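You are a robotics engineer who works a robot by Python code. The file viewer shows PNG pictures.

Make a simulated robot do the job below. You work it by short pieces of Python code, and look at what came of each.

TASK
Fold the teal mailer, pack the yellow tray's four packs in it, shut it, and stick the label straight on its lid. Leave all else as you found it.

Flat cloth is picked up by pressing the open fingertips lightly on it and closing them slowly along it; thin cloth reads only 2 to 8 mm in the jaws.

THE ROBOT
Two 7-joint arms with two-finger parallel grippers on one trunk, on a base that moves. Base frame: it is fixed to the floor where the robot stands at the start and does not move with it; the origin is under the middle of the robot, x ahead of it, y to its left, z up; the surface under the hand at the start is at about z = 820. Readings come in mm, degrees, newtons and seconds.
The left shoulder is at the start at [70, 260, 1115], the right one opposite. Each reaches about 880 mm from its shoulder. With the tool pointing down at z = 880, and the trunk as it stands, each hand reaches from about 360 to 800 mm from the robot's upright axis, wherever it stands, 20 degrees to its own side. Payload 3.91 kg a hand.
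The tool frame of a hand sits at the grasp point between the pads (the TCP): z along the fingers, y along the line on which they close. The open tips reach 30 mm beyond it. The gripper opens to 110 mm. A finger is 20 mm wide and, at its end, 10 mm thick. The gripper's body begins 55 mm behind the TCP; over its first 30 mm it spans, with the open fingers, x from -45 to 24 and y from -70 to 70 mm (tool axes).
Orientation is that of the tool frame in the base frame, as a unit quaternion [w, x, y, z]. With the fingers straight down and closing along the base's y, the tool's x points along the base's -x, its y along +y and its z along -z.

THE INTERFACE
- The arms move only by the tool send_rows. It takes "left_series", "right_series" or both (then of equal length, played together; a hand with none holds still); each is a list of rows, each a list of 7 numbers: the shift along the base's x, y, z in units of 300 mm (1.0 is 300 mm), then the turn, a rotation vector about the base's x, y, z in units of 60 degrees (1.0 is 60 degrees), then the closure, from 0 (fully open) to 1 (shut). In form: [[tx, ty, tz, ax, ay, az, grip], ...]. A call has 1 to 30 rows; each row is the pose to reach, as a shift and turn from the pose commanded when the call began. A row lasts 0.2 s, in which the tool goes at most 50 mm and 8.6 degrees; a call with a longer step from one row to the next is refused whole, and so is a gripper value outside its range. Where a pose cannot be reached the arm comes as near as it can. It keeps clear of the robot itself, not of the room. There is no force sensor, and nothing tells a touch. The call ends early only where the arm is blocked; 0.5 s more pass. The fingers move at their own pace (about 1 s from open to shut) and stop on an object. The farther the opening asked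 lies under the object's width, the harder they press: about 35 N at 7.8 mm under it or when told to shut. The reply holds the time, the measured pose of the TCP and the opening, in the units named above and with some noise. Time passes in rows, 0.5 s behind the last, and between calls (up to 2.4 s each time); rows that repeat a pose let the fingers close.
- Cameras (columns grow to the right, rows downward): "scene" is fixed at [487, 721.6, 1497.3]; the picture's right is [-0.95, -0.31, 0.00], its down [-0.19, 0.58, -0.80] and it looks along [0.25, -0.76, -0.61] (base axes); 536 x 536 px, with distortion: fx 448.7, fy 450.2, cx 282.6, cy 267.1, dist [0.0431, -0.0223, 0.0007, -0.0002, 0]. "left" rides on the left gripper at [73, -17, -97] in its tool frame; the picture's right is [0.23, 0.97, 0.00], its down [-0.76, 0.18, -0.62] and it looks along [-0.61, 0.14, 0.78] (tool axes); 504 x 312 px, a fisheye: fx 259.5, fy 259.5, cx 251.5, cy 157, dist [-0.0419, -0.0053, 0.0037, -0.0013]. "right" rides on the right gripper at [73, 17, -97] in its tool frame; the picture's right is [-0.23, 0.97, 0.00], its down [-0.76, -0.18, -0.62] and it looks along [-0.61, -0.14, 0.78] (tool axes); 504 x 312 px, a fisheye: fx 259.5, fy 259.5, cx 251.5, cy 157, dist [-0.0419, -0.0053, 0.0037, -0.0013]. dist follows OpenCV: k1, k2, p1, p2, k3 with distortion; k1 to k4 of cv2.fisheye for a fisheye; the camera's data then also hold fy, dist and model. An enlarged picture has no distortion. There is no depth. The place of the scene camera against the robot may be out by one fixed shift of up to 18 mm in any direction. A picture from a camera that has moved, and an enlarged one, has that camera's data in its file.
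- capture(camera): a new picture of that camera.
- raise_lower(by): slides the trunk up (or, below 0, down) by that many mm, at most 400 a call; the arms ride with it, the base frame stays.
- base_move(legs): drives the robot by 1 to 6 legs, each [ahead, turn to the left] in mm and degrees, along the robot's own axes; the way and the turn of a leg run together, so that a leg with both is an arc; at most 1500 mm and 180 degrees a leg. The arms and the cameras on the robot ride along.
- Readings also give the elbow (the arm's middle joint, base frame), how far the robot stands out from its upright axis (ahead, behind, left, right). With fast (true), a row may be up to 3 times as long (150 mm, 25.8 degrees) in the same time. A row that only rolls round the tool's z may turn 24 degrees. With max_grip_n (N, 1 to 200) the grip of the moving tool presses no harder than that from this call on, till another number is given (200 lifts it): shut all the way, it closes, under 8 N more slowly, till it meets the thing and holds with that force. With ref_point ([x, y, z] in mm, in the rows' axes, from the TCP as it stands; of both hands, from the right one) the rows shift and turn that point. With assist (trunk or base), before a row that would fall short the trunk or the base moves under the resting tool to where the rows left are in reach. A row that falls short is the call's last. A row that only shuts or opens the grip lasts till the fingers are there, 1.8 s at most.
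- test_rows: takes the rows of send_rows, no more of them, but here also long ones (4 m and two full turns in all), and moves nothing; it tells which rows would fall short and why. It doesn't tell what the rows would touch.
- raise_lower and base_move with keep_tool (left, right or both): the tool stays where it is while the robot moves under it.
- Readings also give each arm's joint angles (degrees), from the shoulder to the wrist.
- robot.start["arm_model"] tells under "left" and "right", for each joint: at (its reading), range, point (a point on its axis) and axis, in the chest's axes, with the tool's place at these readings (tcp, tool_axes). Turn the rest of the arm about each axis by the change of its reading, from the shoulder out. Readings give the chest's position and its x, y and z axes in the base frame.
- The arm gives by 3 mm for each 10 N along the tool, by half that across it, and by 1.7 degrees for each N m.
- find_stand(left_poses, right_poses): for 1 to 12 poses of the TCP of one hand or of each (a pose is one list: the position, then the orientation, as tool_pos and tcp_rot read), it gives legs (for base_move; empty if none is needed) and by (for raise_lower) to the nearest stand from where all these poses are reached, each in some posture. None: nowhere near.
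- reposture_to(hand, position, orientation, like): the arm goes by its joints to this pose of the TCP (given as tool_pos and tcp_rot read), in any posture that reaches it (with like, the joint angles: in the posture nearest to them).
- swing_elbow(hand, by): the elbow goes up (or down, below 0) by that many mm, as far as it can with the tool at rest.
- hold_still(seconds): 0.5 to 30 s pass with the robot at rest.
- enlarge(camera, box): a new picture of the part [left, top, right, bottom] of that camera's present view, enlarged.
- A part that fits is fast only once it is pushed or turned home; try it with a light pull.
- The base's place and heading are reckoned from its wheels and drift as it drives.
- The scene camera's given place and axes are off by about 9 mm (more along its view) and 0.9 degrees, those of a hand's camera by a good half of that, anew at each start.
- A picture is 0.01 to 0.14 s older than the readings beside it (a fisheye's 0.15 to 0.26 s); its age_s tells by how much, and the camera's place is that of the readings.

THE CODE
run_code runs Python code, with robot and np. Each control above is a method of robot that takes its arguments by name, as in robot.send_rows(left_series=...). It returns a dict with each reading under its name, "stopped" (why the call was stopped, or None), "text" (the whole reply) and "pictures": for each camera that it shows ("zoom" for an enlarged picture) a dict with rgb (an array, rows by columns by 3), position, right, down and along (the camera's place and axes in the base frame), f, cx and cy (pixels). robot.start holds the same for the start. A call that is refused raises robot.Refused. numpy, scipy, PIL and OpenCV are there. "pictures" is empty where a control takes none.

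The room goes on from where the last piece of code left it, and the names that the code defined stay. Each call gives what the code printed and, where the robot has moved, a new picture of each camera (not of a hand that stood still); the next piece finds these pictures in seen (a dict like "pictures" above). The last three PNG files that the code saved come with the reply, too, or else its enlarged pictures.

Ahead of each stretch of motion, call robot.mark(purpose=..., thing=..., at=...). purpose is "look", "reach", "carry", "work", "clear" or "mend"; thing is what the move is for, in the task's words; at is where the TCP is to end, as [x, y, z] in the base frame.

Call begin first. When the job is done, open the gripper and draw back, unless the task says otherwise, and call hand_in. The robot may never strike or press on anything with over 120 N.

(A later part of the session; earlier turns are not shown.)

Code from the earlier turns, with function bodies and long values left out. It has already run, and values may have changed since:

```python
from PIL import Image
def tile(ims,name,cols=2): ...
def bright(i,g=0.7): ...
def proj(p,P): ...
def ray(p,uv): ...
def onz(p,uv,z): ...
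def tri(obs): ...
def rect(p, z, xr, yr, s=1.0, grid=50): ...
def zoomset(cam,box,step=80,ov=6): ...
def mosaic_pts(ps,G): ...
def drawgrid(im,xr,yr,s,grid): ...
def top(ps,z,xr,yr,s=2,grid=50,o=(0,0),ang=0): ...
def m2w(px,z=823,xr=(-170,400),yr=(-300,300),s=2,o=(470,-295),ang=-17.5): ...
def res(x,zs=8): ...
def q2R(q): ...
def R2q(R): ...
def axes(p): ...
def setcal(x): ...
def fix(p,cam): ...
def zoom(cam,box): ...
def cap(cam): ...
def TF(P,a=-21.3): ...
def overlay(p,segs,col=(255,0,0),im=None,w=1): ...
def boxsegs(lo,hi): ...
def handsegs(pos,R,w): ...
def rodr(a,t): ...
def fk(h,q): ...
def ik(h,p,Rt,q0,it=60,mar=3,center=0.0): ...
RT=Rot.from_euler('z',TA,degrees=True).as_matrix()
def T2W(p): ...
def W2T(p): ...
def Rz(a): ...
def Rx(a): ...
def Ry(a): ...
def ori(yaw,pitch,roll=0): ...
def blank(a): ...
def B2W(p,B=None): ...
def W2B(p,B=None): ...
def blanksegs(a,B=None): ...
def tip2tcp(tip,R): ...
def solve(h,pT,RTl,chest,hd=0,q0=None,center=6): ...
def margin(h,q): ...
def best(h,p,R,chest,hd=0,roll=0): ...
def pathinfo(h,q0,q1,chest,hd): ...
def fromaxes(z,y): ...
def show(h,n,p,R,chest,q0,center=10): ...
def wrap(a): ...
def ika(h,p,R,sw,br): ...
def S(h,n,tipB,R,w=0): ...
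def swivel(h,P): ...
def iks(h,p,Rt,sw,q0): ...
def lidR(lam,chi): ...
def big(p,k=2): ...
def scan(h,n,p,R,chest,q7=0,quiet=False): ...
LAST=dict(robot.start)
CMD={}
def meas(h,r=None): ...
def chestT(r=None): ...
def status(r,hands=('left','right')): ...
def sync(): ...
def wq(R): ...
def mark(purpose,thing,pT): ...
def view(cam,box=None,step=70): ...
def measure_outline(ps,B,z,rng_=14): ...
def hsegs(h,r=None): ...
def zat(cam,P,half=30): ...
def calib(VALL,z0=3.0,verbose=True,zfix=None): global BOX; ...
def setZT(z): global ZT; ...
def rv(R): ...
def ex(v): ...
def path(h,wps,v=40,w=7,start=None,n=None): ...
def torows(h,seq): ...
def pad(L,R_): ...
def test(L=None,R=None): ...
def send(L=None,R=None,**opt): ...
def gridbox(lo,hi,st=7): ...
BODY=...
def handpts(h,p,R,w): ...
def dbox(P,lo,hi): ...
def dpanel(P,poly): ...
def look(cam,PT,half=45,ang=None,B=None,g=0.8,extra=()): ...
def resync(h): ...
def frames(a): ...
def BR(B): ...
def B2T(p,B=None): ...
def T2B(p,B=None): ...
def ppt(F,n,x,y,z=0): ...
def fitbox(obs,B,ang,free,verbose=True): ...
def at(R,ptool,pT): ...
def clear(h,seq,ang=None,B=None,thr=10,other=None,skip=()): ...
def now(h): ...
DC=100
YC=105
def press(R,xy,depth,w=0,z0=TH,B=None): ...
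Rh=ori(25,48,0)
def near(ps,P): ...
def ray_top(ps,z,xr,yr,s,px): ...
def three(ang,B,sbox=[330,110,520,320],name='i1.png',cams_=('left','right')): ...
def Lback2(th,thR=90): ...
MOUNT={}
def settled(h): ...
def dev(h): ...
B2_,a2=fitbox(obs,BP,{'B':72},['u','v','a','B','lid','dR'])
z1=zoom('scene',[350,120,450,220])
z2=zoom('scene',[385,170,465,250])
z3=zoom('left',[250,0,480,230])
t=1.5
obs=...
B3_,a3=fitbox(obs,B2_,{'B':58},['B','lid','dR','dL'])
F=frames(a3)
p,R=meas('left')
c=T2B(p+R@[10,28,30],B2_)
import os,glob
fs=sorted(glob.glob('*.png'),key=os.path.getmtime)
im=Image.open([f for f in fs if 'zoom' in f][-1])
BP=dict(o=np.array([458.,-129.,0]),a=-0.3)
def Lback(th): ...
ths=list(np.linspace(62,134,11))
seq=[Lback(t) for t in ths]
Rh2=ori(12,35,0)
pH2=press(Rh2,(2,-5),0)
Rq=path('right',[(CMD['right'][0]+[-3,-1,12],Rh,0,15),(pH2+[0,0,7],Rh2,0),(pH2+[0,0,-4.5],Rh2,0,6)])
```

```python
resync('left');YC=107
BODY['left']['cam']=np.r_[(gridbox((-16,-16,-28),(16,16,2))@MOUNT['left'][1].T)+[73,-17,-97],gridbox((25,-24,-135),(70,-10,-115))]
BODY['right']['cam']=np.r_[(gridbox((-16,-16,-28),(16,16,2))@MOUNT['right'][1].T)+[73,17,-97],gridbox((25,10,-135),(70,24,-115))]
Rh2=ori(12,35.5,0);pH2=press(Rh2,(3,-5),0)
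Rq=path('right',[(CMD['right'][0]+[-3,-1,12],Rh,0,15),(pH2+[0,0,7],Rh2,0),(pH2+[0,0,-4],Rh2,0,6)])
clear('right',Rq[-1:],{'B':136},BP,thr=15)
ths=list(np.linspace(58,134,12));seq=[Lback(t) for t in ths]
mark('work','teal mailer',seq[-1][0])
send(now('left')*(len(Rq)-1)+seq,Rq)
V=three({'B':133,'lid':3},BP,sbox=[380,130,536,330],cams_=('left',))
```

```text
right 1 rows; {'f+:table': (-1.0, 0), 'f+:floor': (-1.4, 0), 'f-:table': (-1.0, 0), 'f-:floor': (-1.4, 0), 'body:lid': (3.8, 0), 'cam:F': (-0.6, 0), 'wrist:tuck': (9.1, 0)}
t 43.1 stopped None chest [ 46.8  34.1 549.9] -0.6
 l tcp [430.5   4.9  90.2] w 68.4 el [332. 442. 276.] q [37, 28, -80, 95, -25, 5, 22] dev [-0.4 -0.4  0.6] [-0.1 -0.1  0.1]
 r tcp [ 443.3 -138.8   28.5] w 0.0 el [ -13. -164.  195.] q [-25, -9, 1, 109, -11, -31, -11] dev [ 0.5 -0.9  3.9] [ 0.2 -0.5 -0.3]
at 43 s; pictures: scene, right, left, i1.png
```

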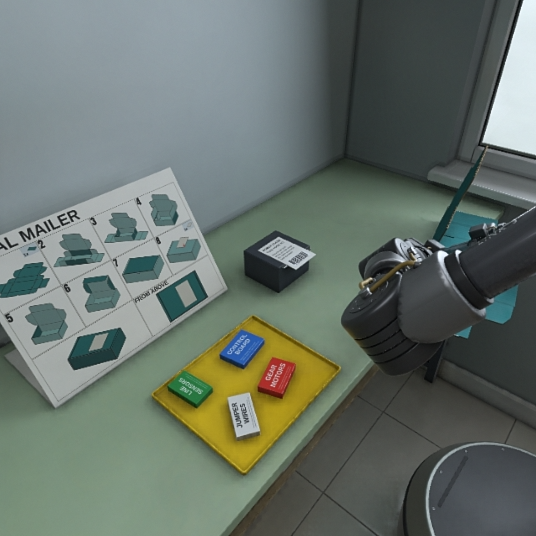

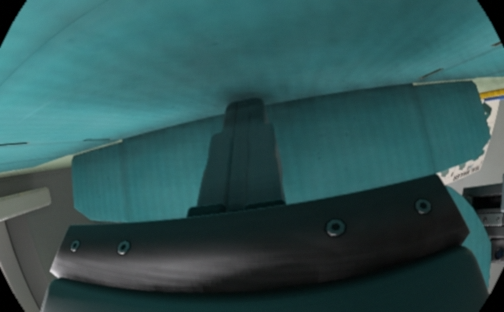

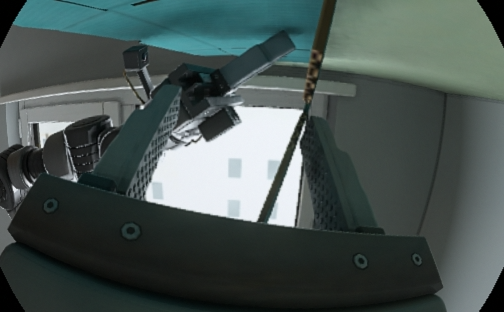

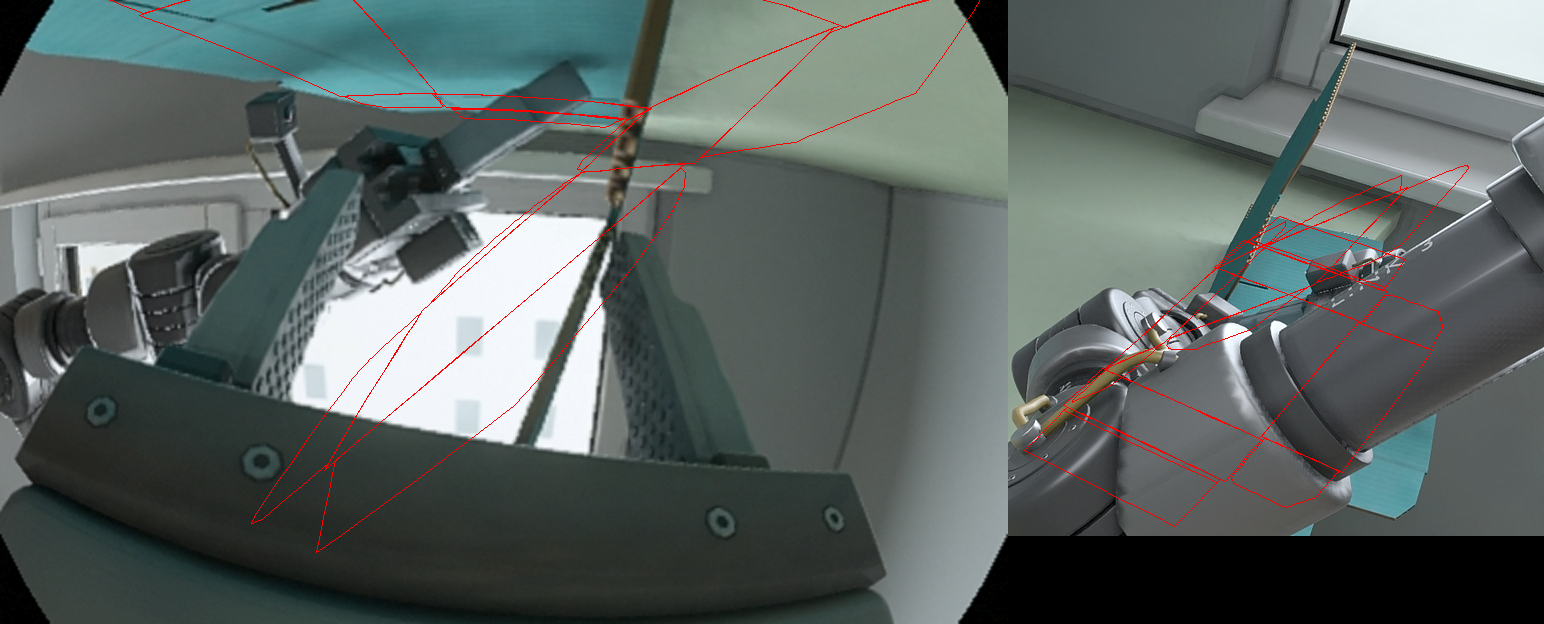

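```python
z1=zoom('scene',[425,135,525,235]);z2=zoom('scene',[425,200,536,345]);z3=zoom('right',[0,90,170,260]);z4=zoom('right',[360,30,504,180]);z5=zoom('left',[20,0,220,200]);z6=zoom('left',[220,0,420,200])
tile([bright(z['rgb']) for z in (z1,z2,z3,z4,z5,z6)],'i1.png',3)
```

```text
at 43 s; pictures: i1.png
```

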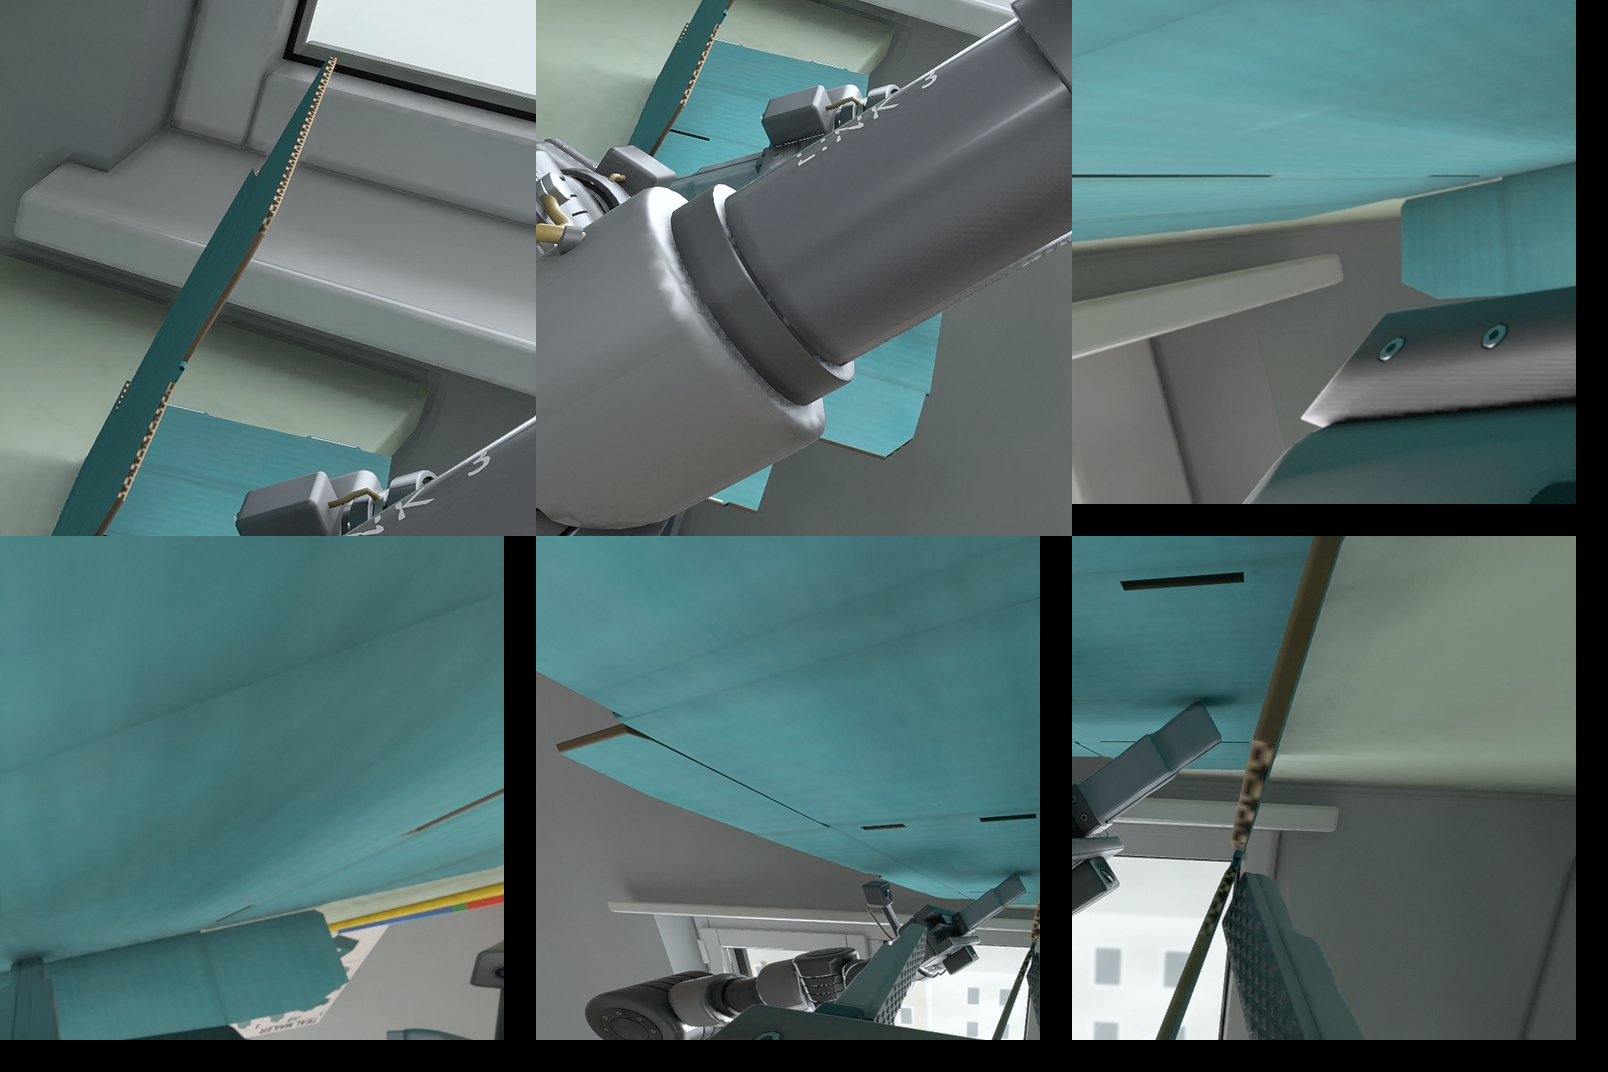

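```python
t=1.5
obs=[(z1,'dR',(264,-168.5,0),(256,170)),(z1,'lid',(292.5,106.5,0),(182,366)),(z1,'dL',(264,168.5,0),(123,498)),(z1,'IR',(-69.5,-264.3,t),(391,456)),
(z2,'IL',(-69.5,264.3,t),(222,509)),(z2,'eFL',(-128,186,t),(349,455)),(z2,'eFL',(-140.5,160,t),(378,438)),(z2,'F',(-146,114,t),(394,394)),(z2,'floor',(24.5,-111.3,t),(173,139)),
(z3,'eBR',(128,-186,t),(330,283)),(z3,'eBR',(140.5,-160,t),(366,298)),
(z5,'floor',(-40,111.3,t),(347,290)),(z5,'floor',(40,111.3,t),(472,281)),(z5,'eFL',(-128,186,t),(24,215)),(z6,'floor',(40,111.3,t),(111,43)),(z6,'eBL',(128,186,0),(189,205)),(z6,'B',(146,114,0),(166,314))]
B4_,a4=fitbox(obs,dict(BP,a=10,o=np.array([420,-125,0.])),{'B':100},['u','v','a','B','lid','dR','dL','F','pitch','z'])
F=frames(a4)
for h,pt in (('left',[10,34.2,30]),('right',[10,0,30])):
    p,R=meas(h);c=T2B(p+R@pt,B4_);print(h,c,np.linalg.inv(F['lid'])@np.r_[c-[0,0,1.5],1])
print([B2T(q,B4_).round() for q in ((75,117,0),(75,-117,0),(-75,117,0),(-75,-117,0))])
tile([overlay(z,blanksegs(a4,B4_),im=bright(z['rgb'])) for z in (z1,z2,z3,z4,z5,z6)],'i1.png',3)
```

```text
{'u': 427.1, 'v': -142.1, 'a': 12.8, 'B': 98.7, 'lid': 5.9, 'dR': 0.7, 'dL': 2.9, 'F': 0.3, 'pitch': -0.5, 'z': -2.4} res [0.3 1.  1.1 1.7 0.8 1.2 1.8 1.1 0.5 1.9 1.6 1.4 3.6 2.3 3.6 1.3 2.4]
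left [ 64.37 108.25  76.99] [151.11 108.25  -1.5    1.  ]
right [35.41 -0.68  5.14] [88.88 -0.68 44.64  1.  ]
[array([474., -11.,  -2.]), array([ 526., -240.,   -2.]), array([328., -45.,  -3.]), array([ 380., -273.,   -3.])]
at 43 s; pictures: i1.png
```

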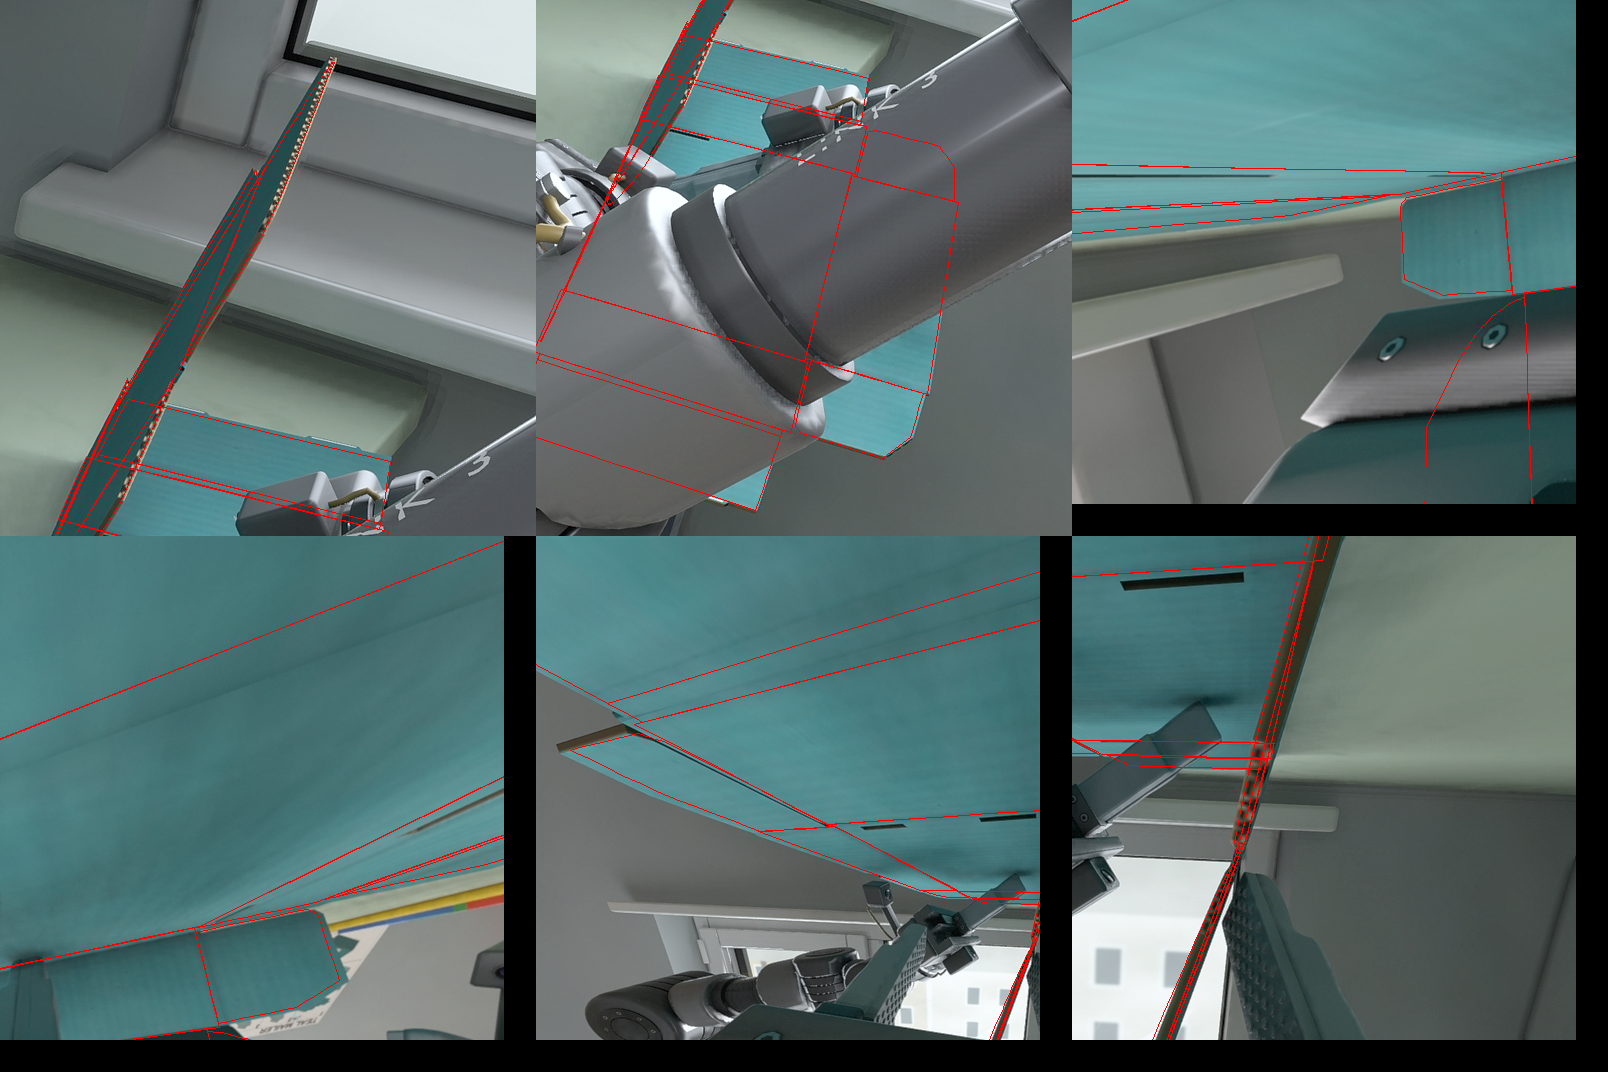

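```python
def chestinfo(): return W2T(LAST['chest position']).round(1),np.round(np.array(LAST['chest axes'])[2]@RT*1e3,1),LAST['robot x, y, heading']
print(meas('right')[0],chestinfo())
p,R=CMD['right']
mark('mend','teal mailer',p-[0,0,4])
send(R=[(p-[0,0,4],R,0)]);print(chestinfo());status(LAST,['left'])
```

```text
[ 443.25 -138.79   28.46] (array([ 46.8,  34.1, 549.9]), array([  -0.1,    0.3, 1000. ]), [56.5, 17.2, -22.5])
t 43.6 stopped None chest [ 45.8  33.4 549.2] -0.6
 r tcp [ 444.6 -138.1   26.2] w 0.0 el [ -14. -164.  198.] q [-25, -9, 1, 108, -11, -30, -11] dev [ 1.8 -0.2  5.6] [ 0.2 -1.2 -0.1]
(array([ 45.8,  33.4, 549.2]), array([  -0.9,    0.5, 1000. ]), [56.6, 17.2, -22.5])
t 43.6 stopped None chest [ 45.8  33.4 549.2] -0.6
 l tcp [430.2   5.2  90.3] w 68.6 el [332. 442. 276.] q [37, 28, -80, 95, -25, 5, 22] dev [-0.8 -0.1  0.7] [-0.1 -0.1  0.2]
at 44 s; pictures: scene
```

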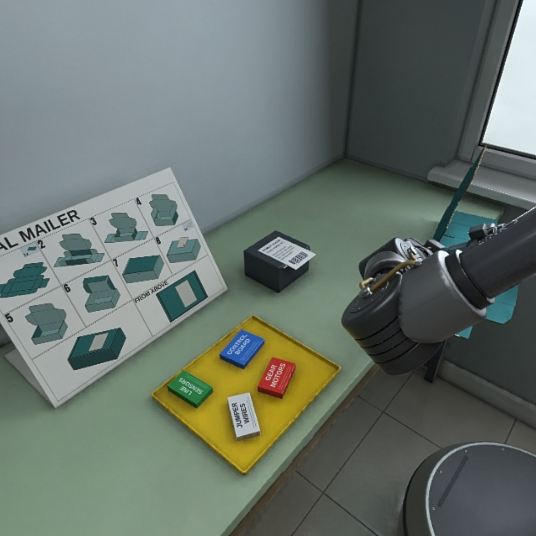

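```python
B5_,a5=fitbox(obs,B4_|{'pitch':0,'o':np.array([427,-142,0.])},a4,['u','v','a','B','lid','dR','dL'])
BP=B5_
def Lback(th,dc=90,thR=None):
    q=th if thR is None else thR
    yaw=np.interp(q,[10,45,90,135,160],[-71,-86,-92,-92,-90]);pit=np.interp(q,[10,45,90,135,160],[10,10,14,24,35]);rol=np.interp(q,[10,45,90,135,160],[-90,-62,-28,12,35]);w=np.interp(q,[10,20,60,95,135],[110,110,60,68,68])
    R=Rz(BP['a'])@ori(yaw,pit,rol);t=np.radians(th)
    c=np.array([75+dc*np.cos(t)+1.5*np.sin(t),YC,1.5+dc*np.sin(t)-1.5*np.cos(t)])
    return at(R,(10,w/2,30),B2T(c,BP)),R,w
YC=106
ths=[100,101,103,108,114,120,126,131,136];seq=[Lback(t_,d,tr) for t_,d,tr in zip(ths,[80,85,90,92,92,92,92,92,92],[131,128,126,126,127,128,130,133,136])]
Rm=meas('left')[1]
for i in range(3): 
    p,R,w=seq[i];c=p+R@[10,w/2,30];R2=ex(rv(R@CMD['left'][1].T)*(i+1)/3)@CMD['left'][1];seq[i]=(at(R2,(10,w/2,30),c),R2,w)
pr,Rr=CMD['right']
clear('left',seq,[{'B':t_-1,'lid':5} for t_ in ths],BP,thr=15,other=[meas('right')+(0,)])
clear('right',[meas('right')+(0,)]*len(ths),[{'B':t_-1,'lid':5} for t_ in ths],BP,thr=8,skip=('floor',))
Rq=[(pr-[0,0,4],Rr,0)]
print(test(now('left')+seq,Rq))
mark('work','teal mailer',seq[-1][0])
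send(now('left')+seq,Rq);print(chestinfo())
V=three({'B':135,'lid':0},BP,sbox=[380,130,536,330],cams_=('left',))
```

```text
{'u': 427.1, 'v': -139.2, 'a': 12.6, 'B': 101.0, 'lid': 3.8, 'dR': -0.1, 'dL': 2.9} res [0.3 0.8 1.1 0.8 2.  1.3 2.8 2.2 0.3 0.9 2.  3.2 3.7 2.7 3.7 2.3 4.2]
left 9 rows; {'f+:B': (7.5, 0), 'f+:lid': (-1.0, 0), 'f+:eBL': (12.4, 0), 'f+:dL': (-0.5, 0), 'rail:dL': (4.3, 3), 'body:dL': (9.5, 2), 'f-:dL': (13.0, 8)}
right 9 rows; {'f+:table': (1.0, 0), 'f-:table': (1.0, 0), 'cam:F': (-1.5, 0), 'body:lid': (-1.5, 7), 'wrist:tuck': (-1.1, 8), 'f+:B': (6.3, 8), 'f-:B': (6.4, 8), 'rail:lid': (4.0, 8), 'body:tuck': (-1.0, 8), 'wrist:lid': (-1.4, 8)}
every row is in reach
t 46.1 stopped None chest [ 46.   33.8 549.2] -0.6
 l tcp [374.4 -13.7  83.4] w 69.5 el [261. 448. 233.] q [23, 29, -78, 106, -10, -13, 15] dev [0.6 0.5 2.5] [-0.5 -1.   1. ]
 r tcp [ 442.2 -138.3   26.9] w 0.0 el [ -18. -168.  196.] q [-25, -9, 1, 108, -11, -28, -11] dev [-0.6 -0.4 10.3] [ 0.5 -2.4 -0.2]
(array([ 46. ,  33.8, 549.2]), array([  -1.2,    1.1, 1000. ]), [56.6, 17.2, -22.5])
at 46 s; pictures: scene, left, i1.png
```

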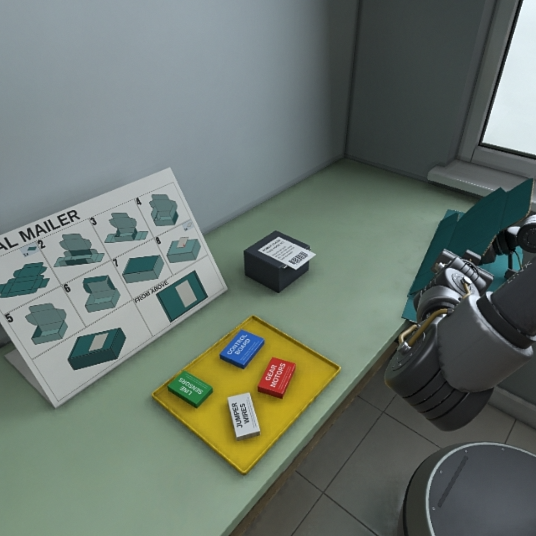

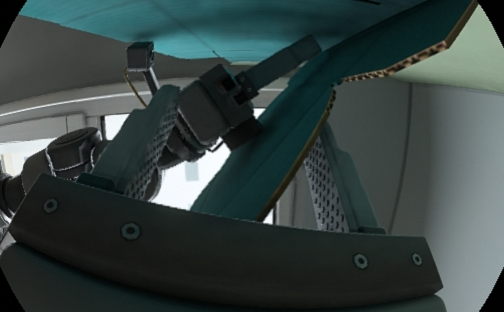

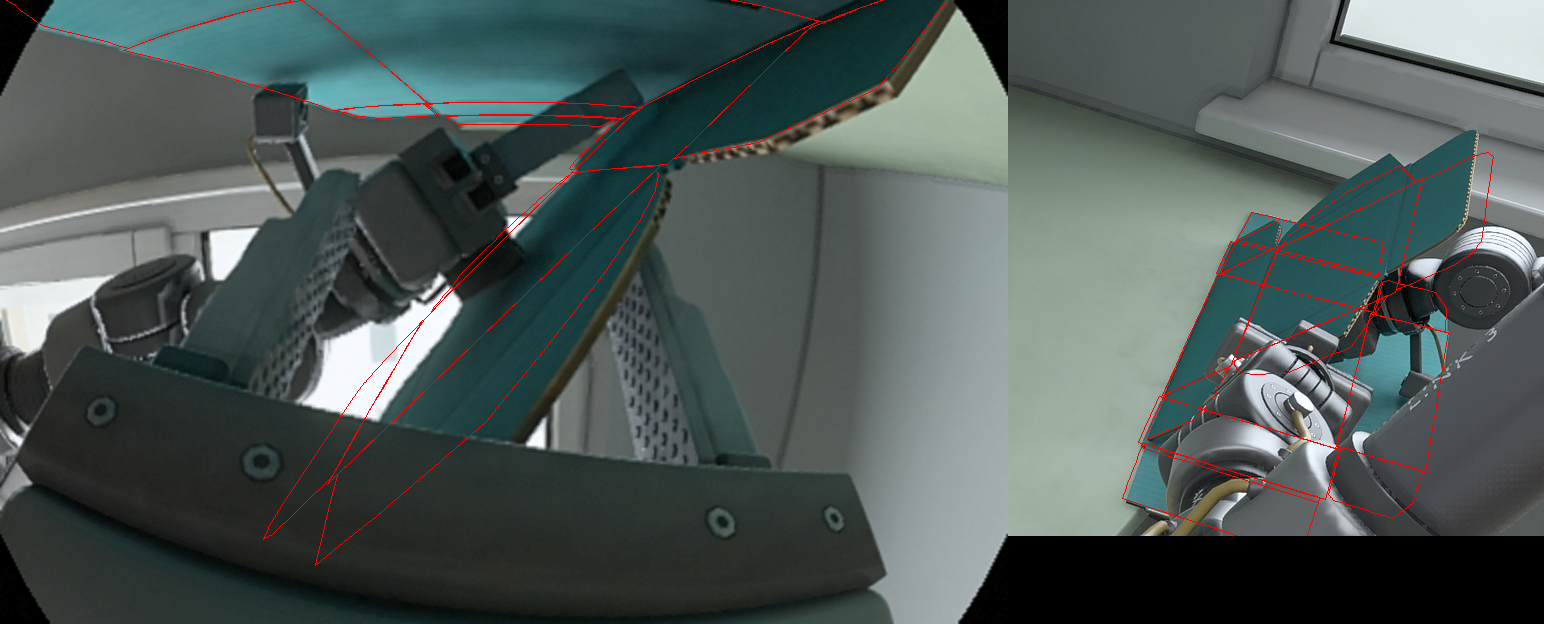

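```python
ths=[128,117,105,93,80,67];seq=[Lback(t_,95,tr) for t_,tr in zip(ths,[131,122,112,102,92,84])]
clear('left',seq[-1:],[{'B':88}],BP,thr=15)
mark('work','teal mailer',seq[-1][0])
send(seq);status(LAST,['right'])
V=three({'B':80,'lid':0},BP,sbox=[380,130,536,330],cams_=('left','right'))
```

```text
left 1 rows; {'f-:lid': (9.4, 0), 'f-:dL': (6.6, 0), 'rail:dL': (4.9, 0)}
Traceback (most recent call last):
  File "code52", line 5, in <module>
    send(seq);status(LAST,['right'])
    ~~~~^^^^^
  File "code28", line 42, in send
    r=robot.send_rows(**kw)
Refused: row 3 steps farther than a row can; nothing moved
at 46 s; pictures: scene
```

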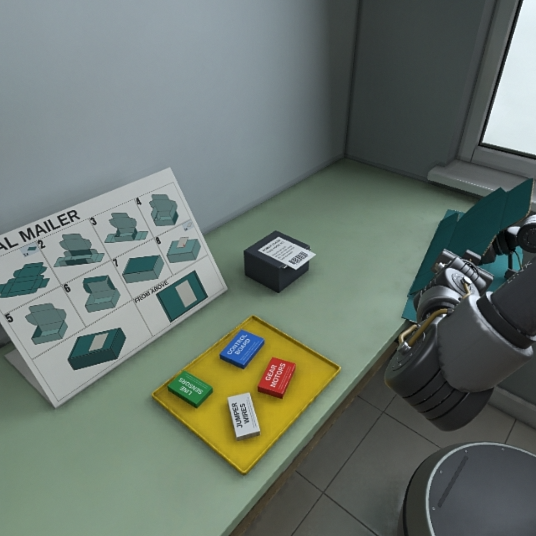

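```python
ths=np.linspace(128,67,7);seq=[Lback(t_,95,tr) for t_,tr in zip(ths,np.linspace(130,84,7))]
send(seq);status(LAST,['right'])
V=three({'B':80,'lid':0},BP,sbox=[380,130,536,330],cams_=('left','right'))
```

```text
t 48.8 stopped None chest [ 43.   34.1 548.8] -0.6
 l tcp [488.3   6.9 119.7] w 64.8 el [293. 439. 246.] q [28, 27, -66, 92, -20, 7, 64] dev [-0.  -0.4 -1. ] [ 0.  -0.2  0.2]
t 48.8 stopped None chest [ 43.   34.1 548.8] -0.6
 r tcp [ 442.4 -138.4   27.1] w 0.0 el [ -12. -169.  197.] q [-25, -9, 1, 108, -11, -29, -11] dev [-0.3 -0.5 10.5] [ 0.3 -1.8 -0.3]
at 49 s; pictures: scene, left, i1.png
```

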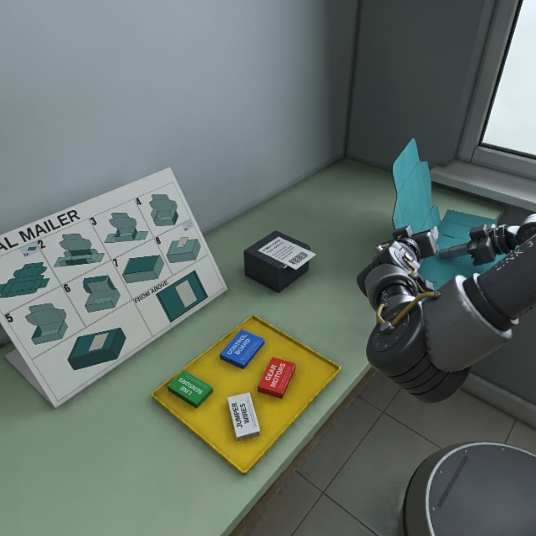

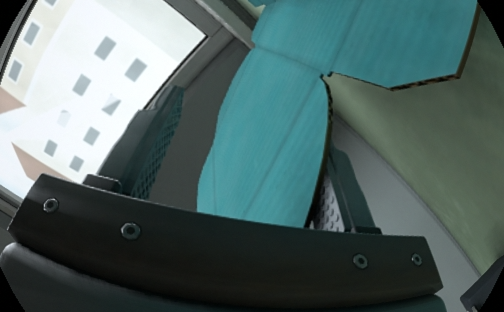

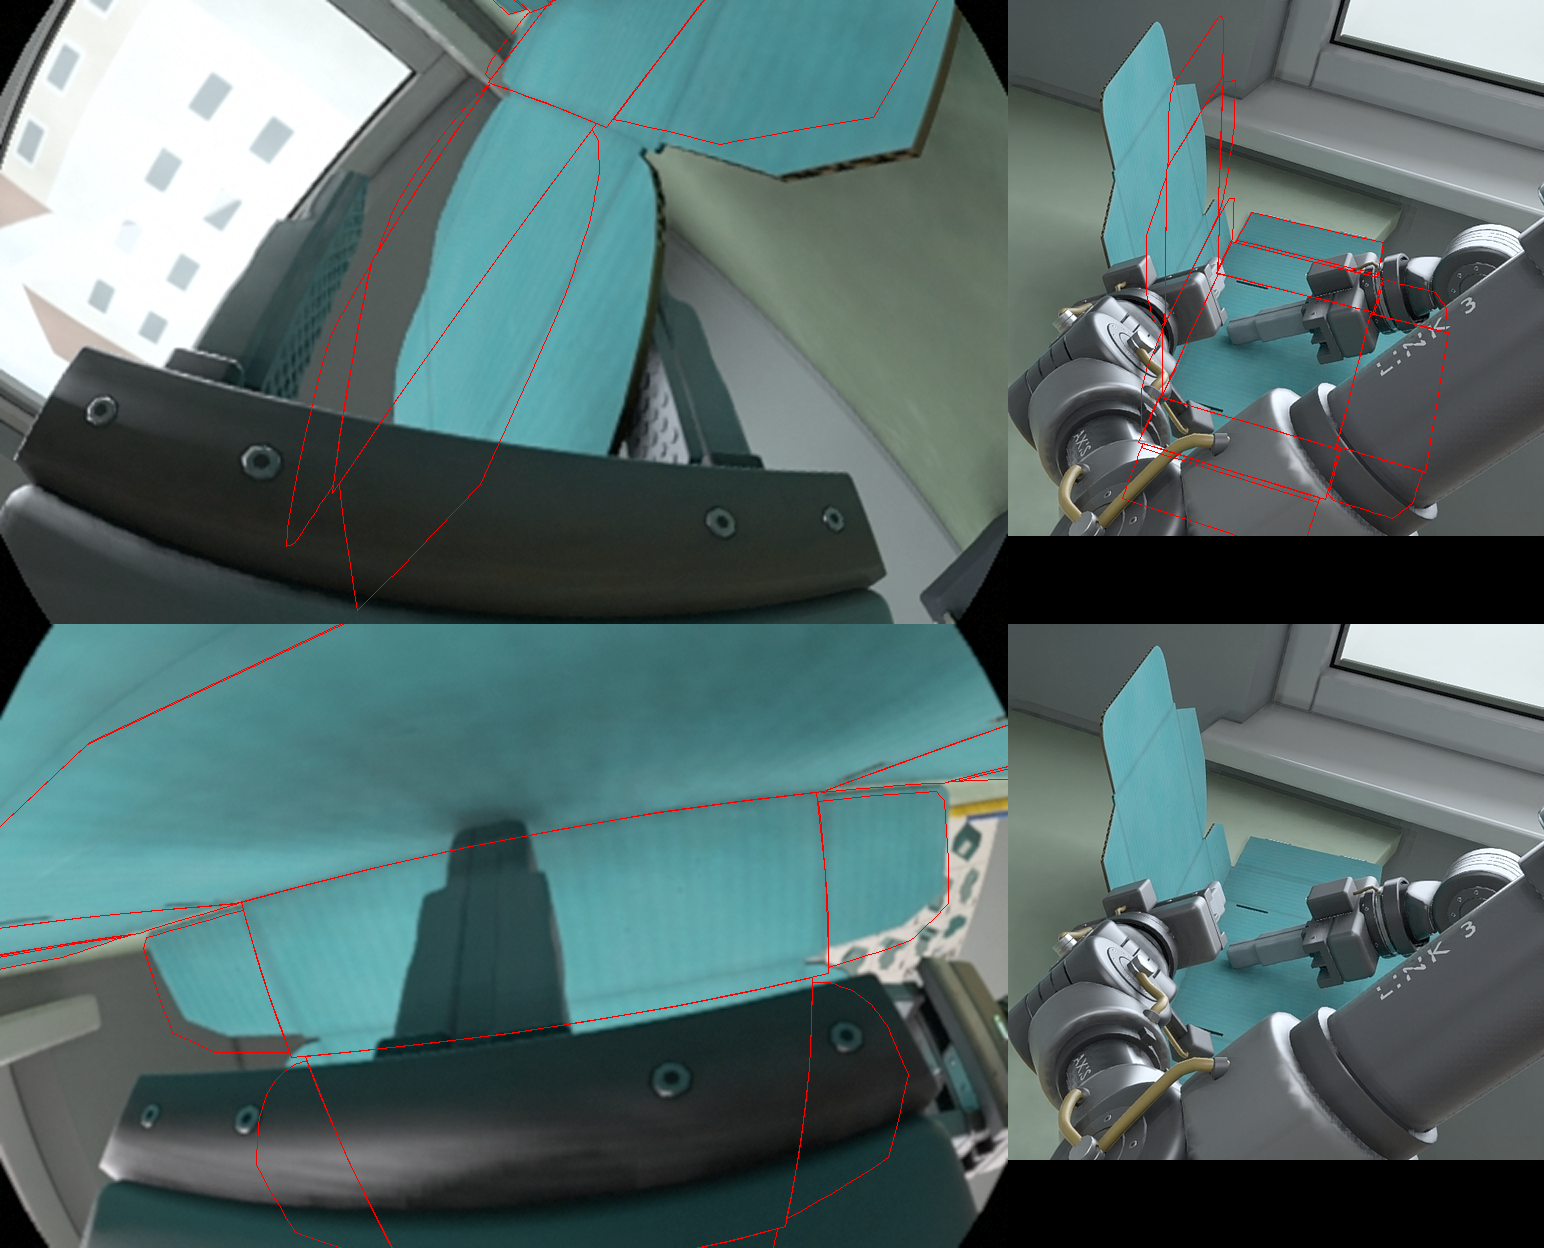

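```python
z1=zoom('scene',[380,130,460,210]);z2=zoom('scene',[415,190,515,290]);z3=zoom('left',[270,0,490,220]);z4=zoom('right',[50,120,170,240]);z5=zoom('right',[380,60,504,184]);z6=zoom('left',[290,120,400,230])
tile([overlay(z,blanksegs({'B':69,'lid':0},BP),im=bright(z['rgb'])) for z in (z1,z2,z3,z4,z5,z6)],'i1.png',3);print(chestinfo())
```

```text
(array([ 43. ,  34.1, 548.8]), array([  -1.6,    0.8, 1000. ]), [56.6, 17.2, -22.5])
at 49 s; pictures: i1.png
```

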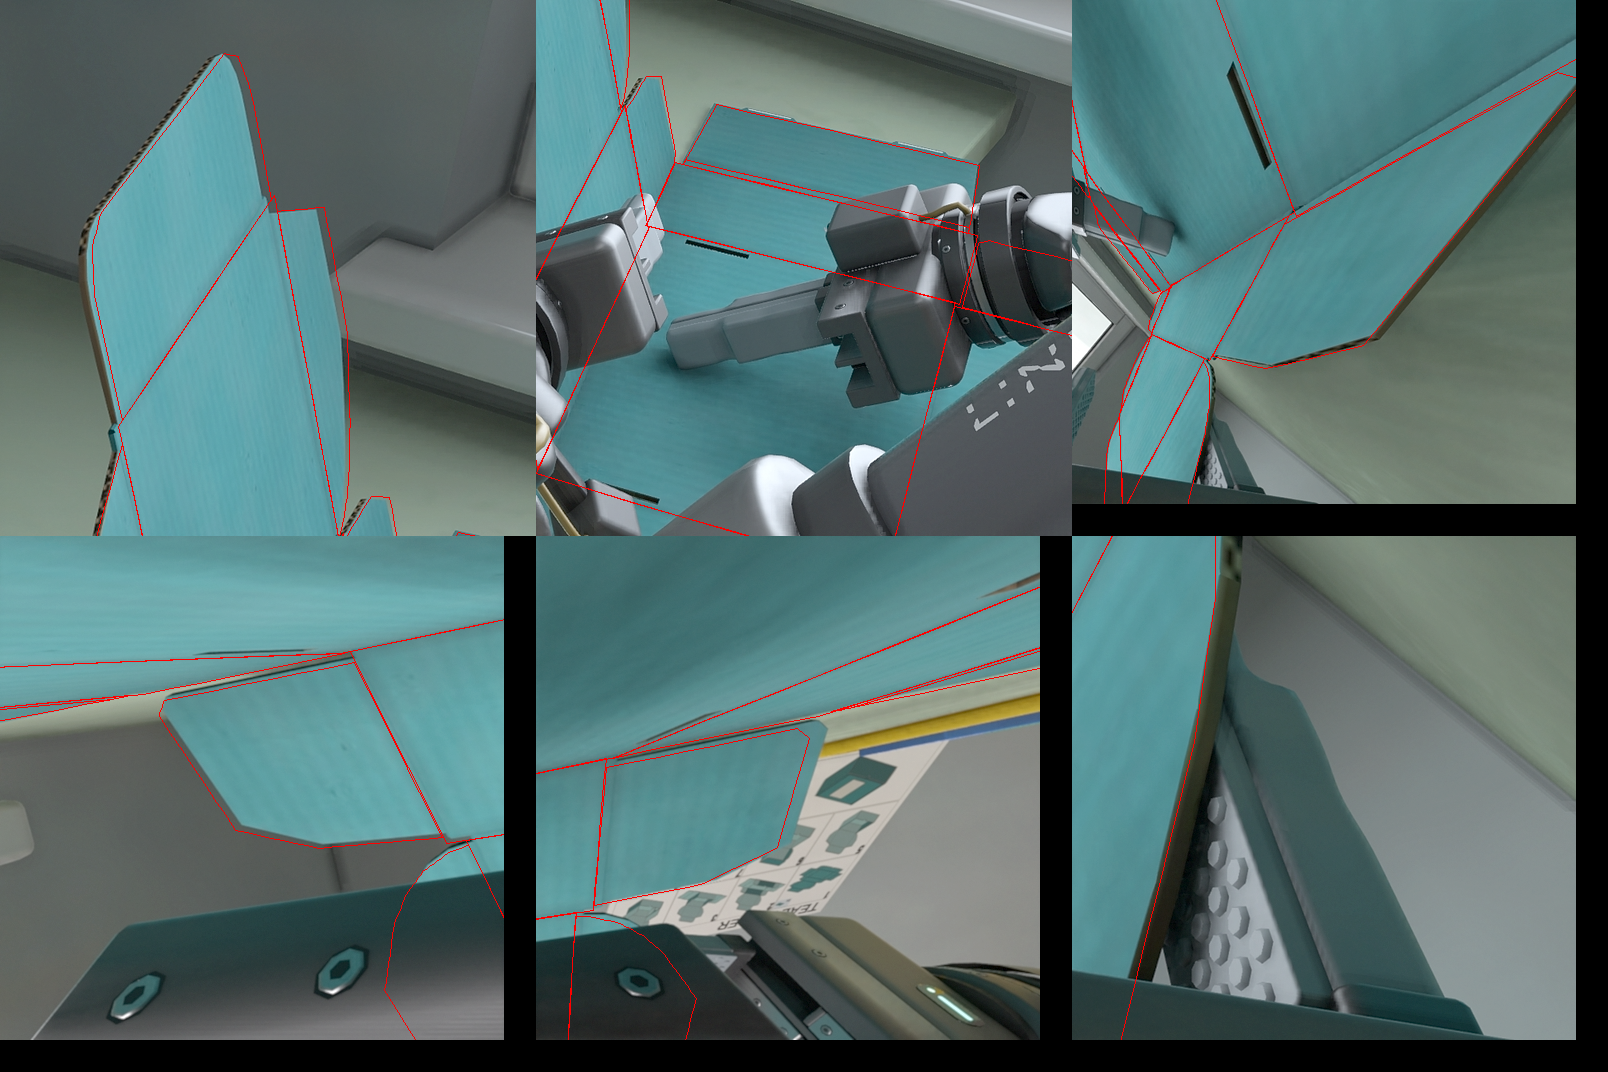

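```python
seq=[Lback(t_,97,tr) for t_,tr in ((62,77),(56,70),(51,63))]
clear('left',seq[-1:],[{'B':68}],BP,thr=15)
mark('work','teal mailer',seq[-1][0])
send(seq)
z1=zoom('scene',[365,130,445,210]);z3=zoom('left',[270,0,490,220]);z4=zoom('right',[50,120,170,240])
tile([overlay(z,blanksegs({'B':62,'lid':0},BP),im=bright(z['rgb'])) for z in (z1,z3,z4)],'i1.png',3);print(chestinfo())
```

```text
left 1 rows; {'f-:lid': (13.4, 0), 'f-:dL': (14.7, 0), 'rail:dL': (8.6, 0)}
t 49.9 stopped None chest [ 42.8  33.9 548.8] -0.6
 l tcp [518.6  13.6 109.6] w 61.1 el [292. 428. 235.] q [26, 25, -60, 86, -22, 11, 77] dev [-1.1 -0.3 -1.1] [ 0.2 -0.1  0.3]
(array([ 42.8,  33.9, 548.8]), array([  -1.7,    0.7, 1000. ]), [56.5, 17.2, -22.5])
at 50 s; pictures: scene, left, i1.png
```

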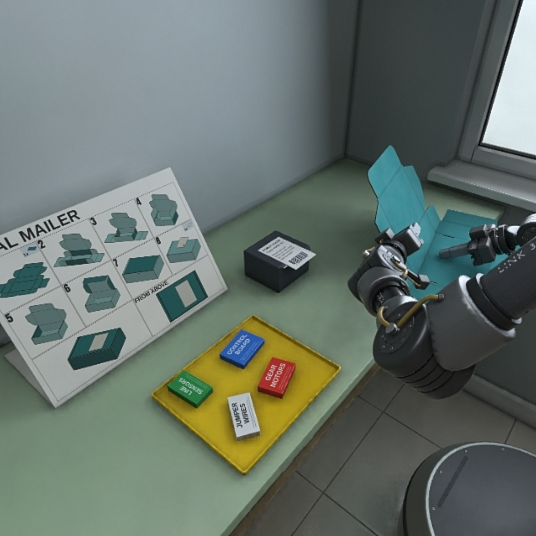

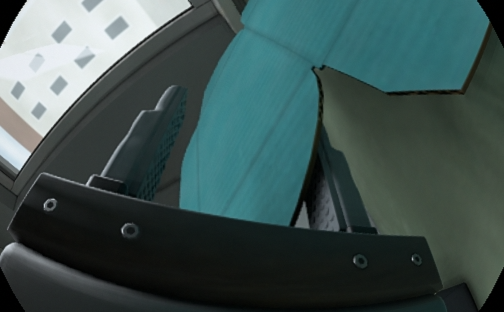

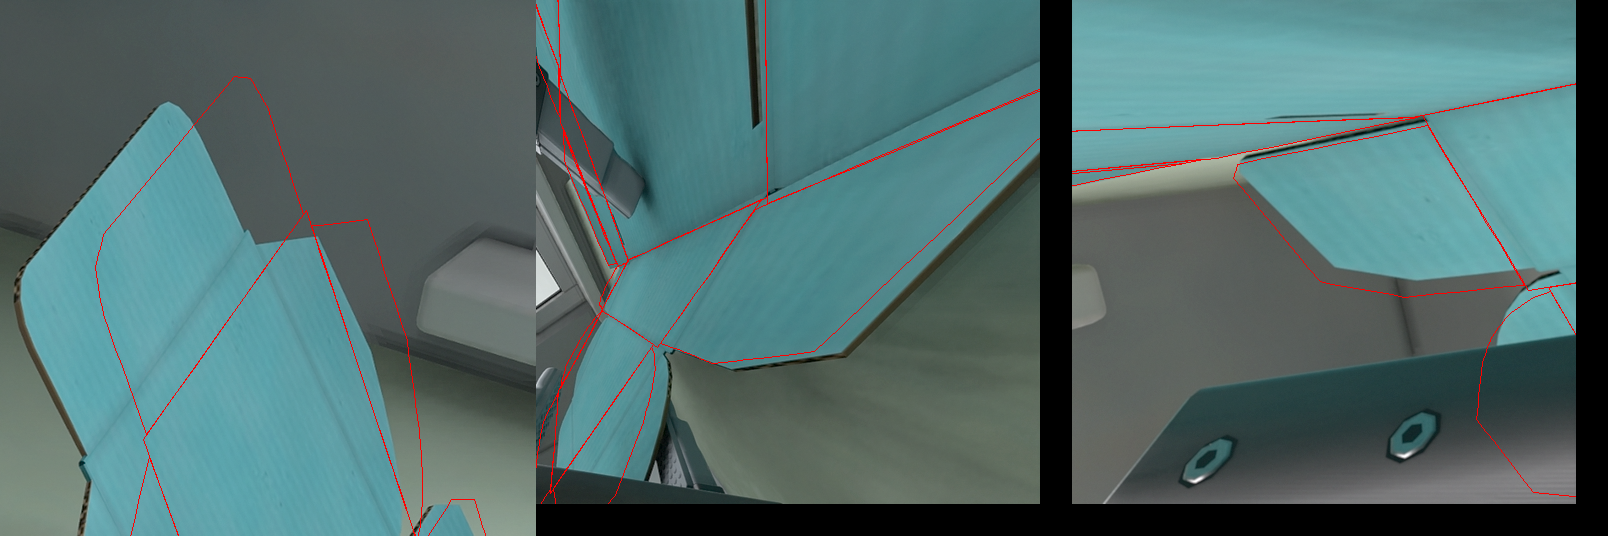

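```python
t=1.5
obs=[(z1,'lid',(292.5,-106.5,t),(248,231)),(z1,'dR',(264,-168.5,t),(318,237)),(z1,'lid',(292.5,106.5,t),(85,458)),(z1,'dR',(210,-168.5,t),(371,352)),
(z3,'eBL',(128,186,t),(842-536,352)),(z3,'eBL',(140.5,160,t),(733-536,368)),(z3,'floor',(55,113.5,t),(760-536,122)),(z4,'eBR',(128,-186,t),(1335-1072,267)),(z4,'eBR',(140.5,-160,t),(1420-1072,280)),(z4,'eBR',(83,-186,t),(1241-1072,171))]
B6_,a6=fitbox(obs,BP,{'B':58},['u','v','a','B','lid','dR'])
F=frames(a6);p,R=meas('left');c=T2B(p+R@[10,30.5,30],B6_);print('finger in lid frame',np.linalg.inv(F['lid'])@np.r_[c-[0,0,1.5],1])
```

```text
{'u': 426.1, 'v': -138.3, 'a': 13.2, 'B': 53.9, 'lid': 2.5, 'dR': 0.6} res [0.5 0.2 1.7 0.4 1.5 1.5 0.7 0.9 0.6 2.3]
finger in lid frame [170.95 103.71  -8.98   1.  ]
at 50 s; pictures: none, as the robot has not moved
```

```python
def lidangle(B,a0,show=True):
    z=zoom('scene',[350,130,450,230]);return z
seq=[Lback(t_,97,tr) for t_,tr in ((45,57),(39,52))]
clear('left',seq[-1:],[{'B':55}],BP,thr=15)
mark('clear','teal mailer',seq[-1][0])
send(seq)
BP=B6_
z1=zoom('scene',[350,130,450,230])
r=robot.hold_still(seconds=2);status(r)
z2=zoom('scene',[350,130,450,230])
tile([overlay(z,blanksegs(a6,BP),im=bright(z['rgb'])) for z in (z1,z2)],'i1.png',2);print(chestinfo())
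```

```text
left 1 rows; {'rail:dL': (11.7, 0)}
t 50.9 stopped None chest [ 42.9  34.1 548.8] -0.6
 l tcp [534.5  16.6 100.6] w 70.1 el [293. 414. 233.] q [26, 23, -58, 81, -23, 14, 83] dev [-0.3 -0.1 -0.5] [-0.  -0.2  0.1]
t 52.9 stopped None chest [ 42.9  34.  548.8] -0.6
 l tcp [534.6  17.1 100.3] w 70.1 el [293. 414. 233.] q [26, 23, -58, 81, -23, 14, 83] dev [-0.3  0.5 -0.8] [-0.  -0.2  0.1]
 r tcp [ 442.3 -138.3   27.1] w 0.0 el [ -12. -169.  197.] q [-25, -9, 1, 108, -11, -29, -11] dev [-0.5 -0.4 10.5] [ 0.3 -1.8 -0.3]
(array([ 42.9,  34. , 548.8]), array([  -1.6,    0.8, 1000. ]), [56.6, 17.2, -22.5])
at 53 s; pictures: scene, left, i1.png
```

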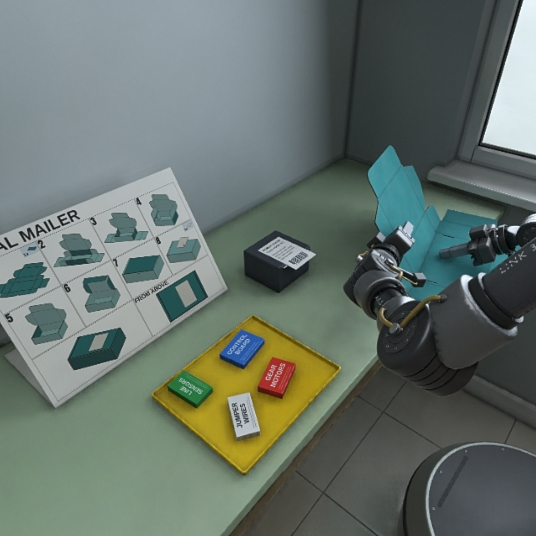

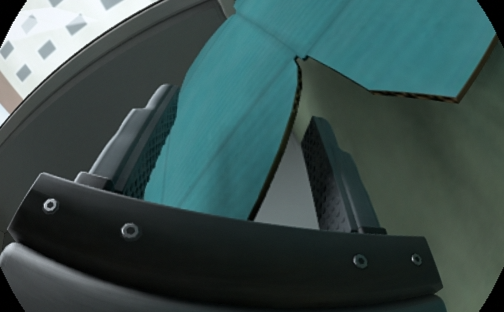

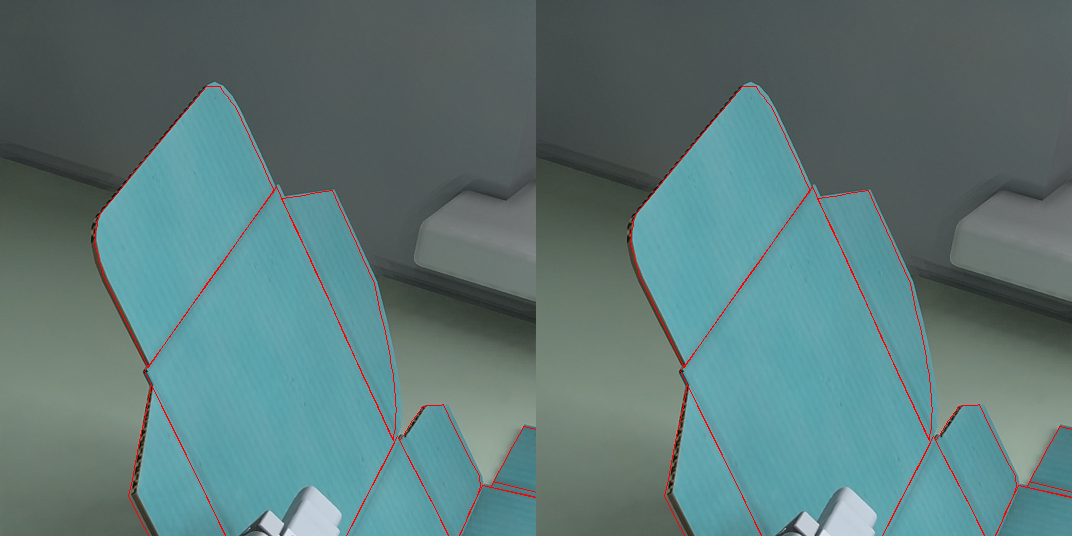

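```python
ANG={'B':54,'lid':2.5}
pl_,Rl_=CMD['left']
Lq=path('left',[(pl_-Rl_[:,2]*75+[0,0,8],Rl_,80,30)])
clear('left',Lq,ANG,BP,thr=10)
pr,Rr=meas('right');CMD['right']=(pr-[0,0,5],Rr)
Rp=Rz(BP['a'])@ori(14,0,-90);tipP=B2T((-146+44,-28,1.5),BP);pP=tip2tcp(tipP,Rp);d=Rp[:,2]
Rq=path('right',[(pr+[-15,-3,30],Rr,5,25),(pP-d*20+[0,0,105],Rz(BP['a'])@ori(10,20,-50),25),(pP-d*66+[0,0,35],Rz(BP['a'])@ori(14,4,-84),44),(pP-d*62,Rp,44,25)],w=7.5)
clear('right',Rq,ANG,BP,thr=10,other=Lq);print(test(Lq,Rq),pP)
```

```text
left 3 rows; clear
right 19 rows; clear
every row is in reach [ 306.52 -202.5     1.5 ]
at 53 s; pictures: scene
```

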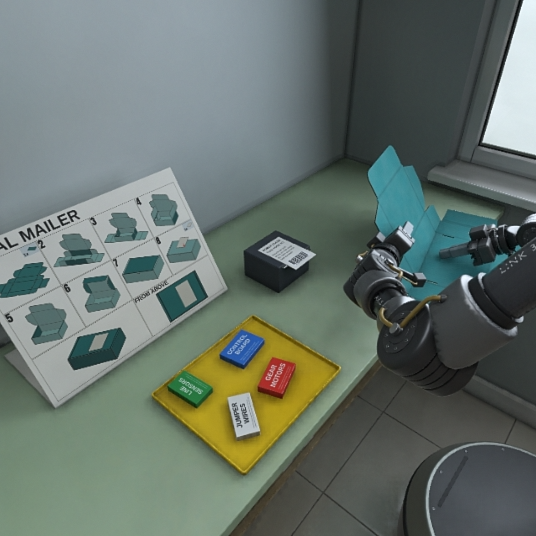

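```python
BN=dict(o=np.array([472.,-128,0]),a=0.)
def carry(pose,B0,B1_,Fang):
    """pose of a hand that grips the front wall, with the blank at B1_ and that wall folded by Fang"""
    p=T2B(pose[0],B0);R=BR(B0).T@pose[1];c=np.array([-75,0,1.5]);M=Ry(Fang)
    return B2T(M@(p-c)+c,B1_),BR(B1_)@M@R
def lerpB(A,B,s): return dict(o=A['o']*(1-s)+B['o']*s,a=A['a']*(1-s)+B['a']*s)
def chain(pose,B0):
    Bs=[];Rq=[];As=[]
    for s,f in zip([.12,.3,.5,.7,.88,1,1,1,1,1,1,1,1,1],[0,1,4,9,15,22,30,38,46,54,62,70,77,82]):
        B=lerpB(B0,BN,s);Bs.append(B);As.append(dict(ANG,F=f));Rq.append(carry(pose,B0,B,f)+(0,))
    return Rq,As,Bs
Rc,As,Bs=chain((pP,Rp),BP)
Lq=path('left',[(pl_-Rl_[:,2]*90+[5,0,8],Rl_,90,32)])
clear('left',Lq[-1:]*len(As),As,Bs,thr=20)
Rv=Ry(86)@ori(14,0,-90)
hold=(B2T((-55,-22,33),BN),Rv,110)
print(test(Lq,Rq[::3]+Rq[-1:]+[(pP,Rp,0)]+Rc+[hold]))
CH=chestT()[0]
scan('right','hold',hold[0],Rv,CH,90);scan('right','f82',Rc[-1][0],Rc[-1][1],CH,90)
```

```text
left 14 rows; clear
every row is in reach
r hold         sw 60..110 (ev -416..) best 100 m34 q[57, 39, -102, 110, -49, -31, 56] el [ 374. -439.  374.]
r f82          sw 70..110 (ev -454..) best 90 m25 q[47, 44, -88, 119, -58, -41, 55] el [ 327. -468.  349.]
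at 53 s; pictures: scene
```

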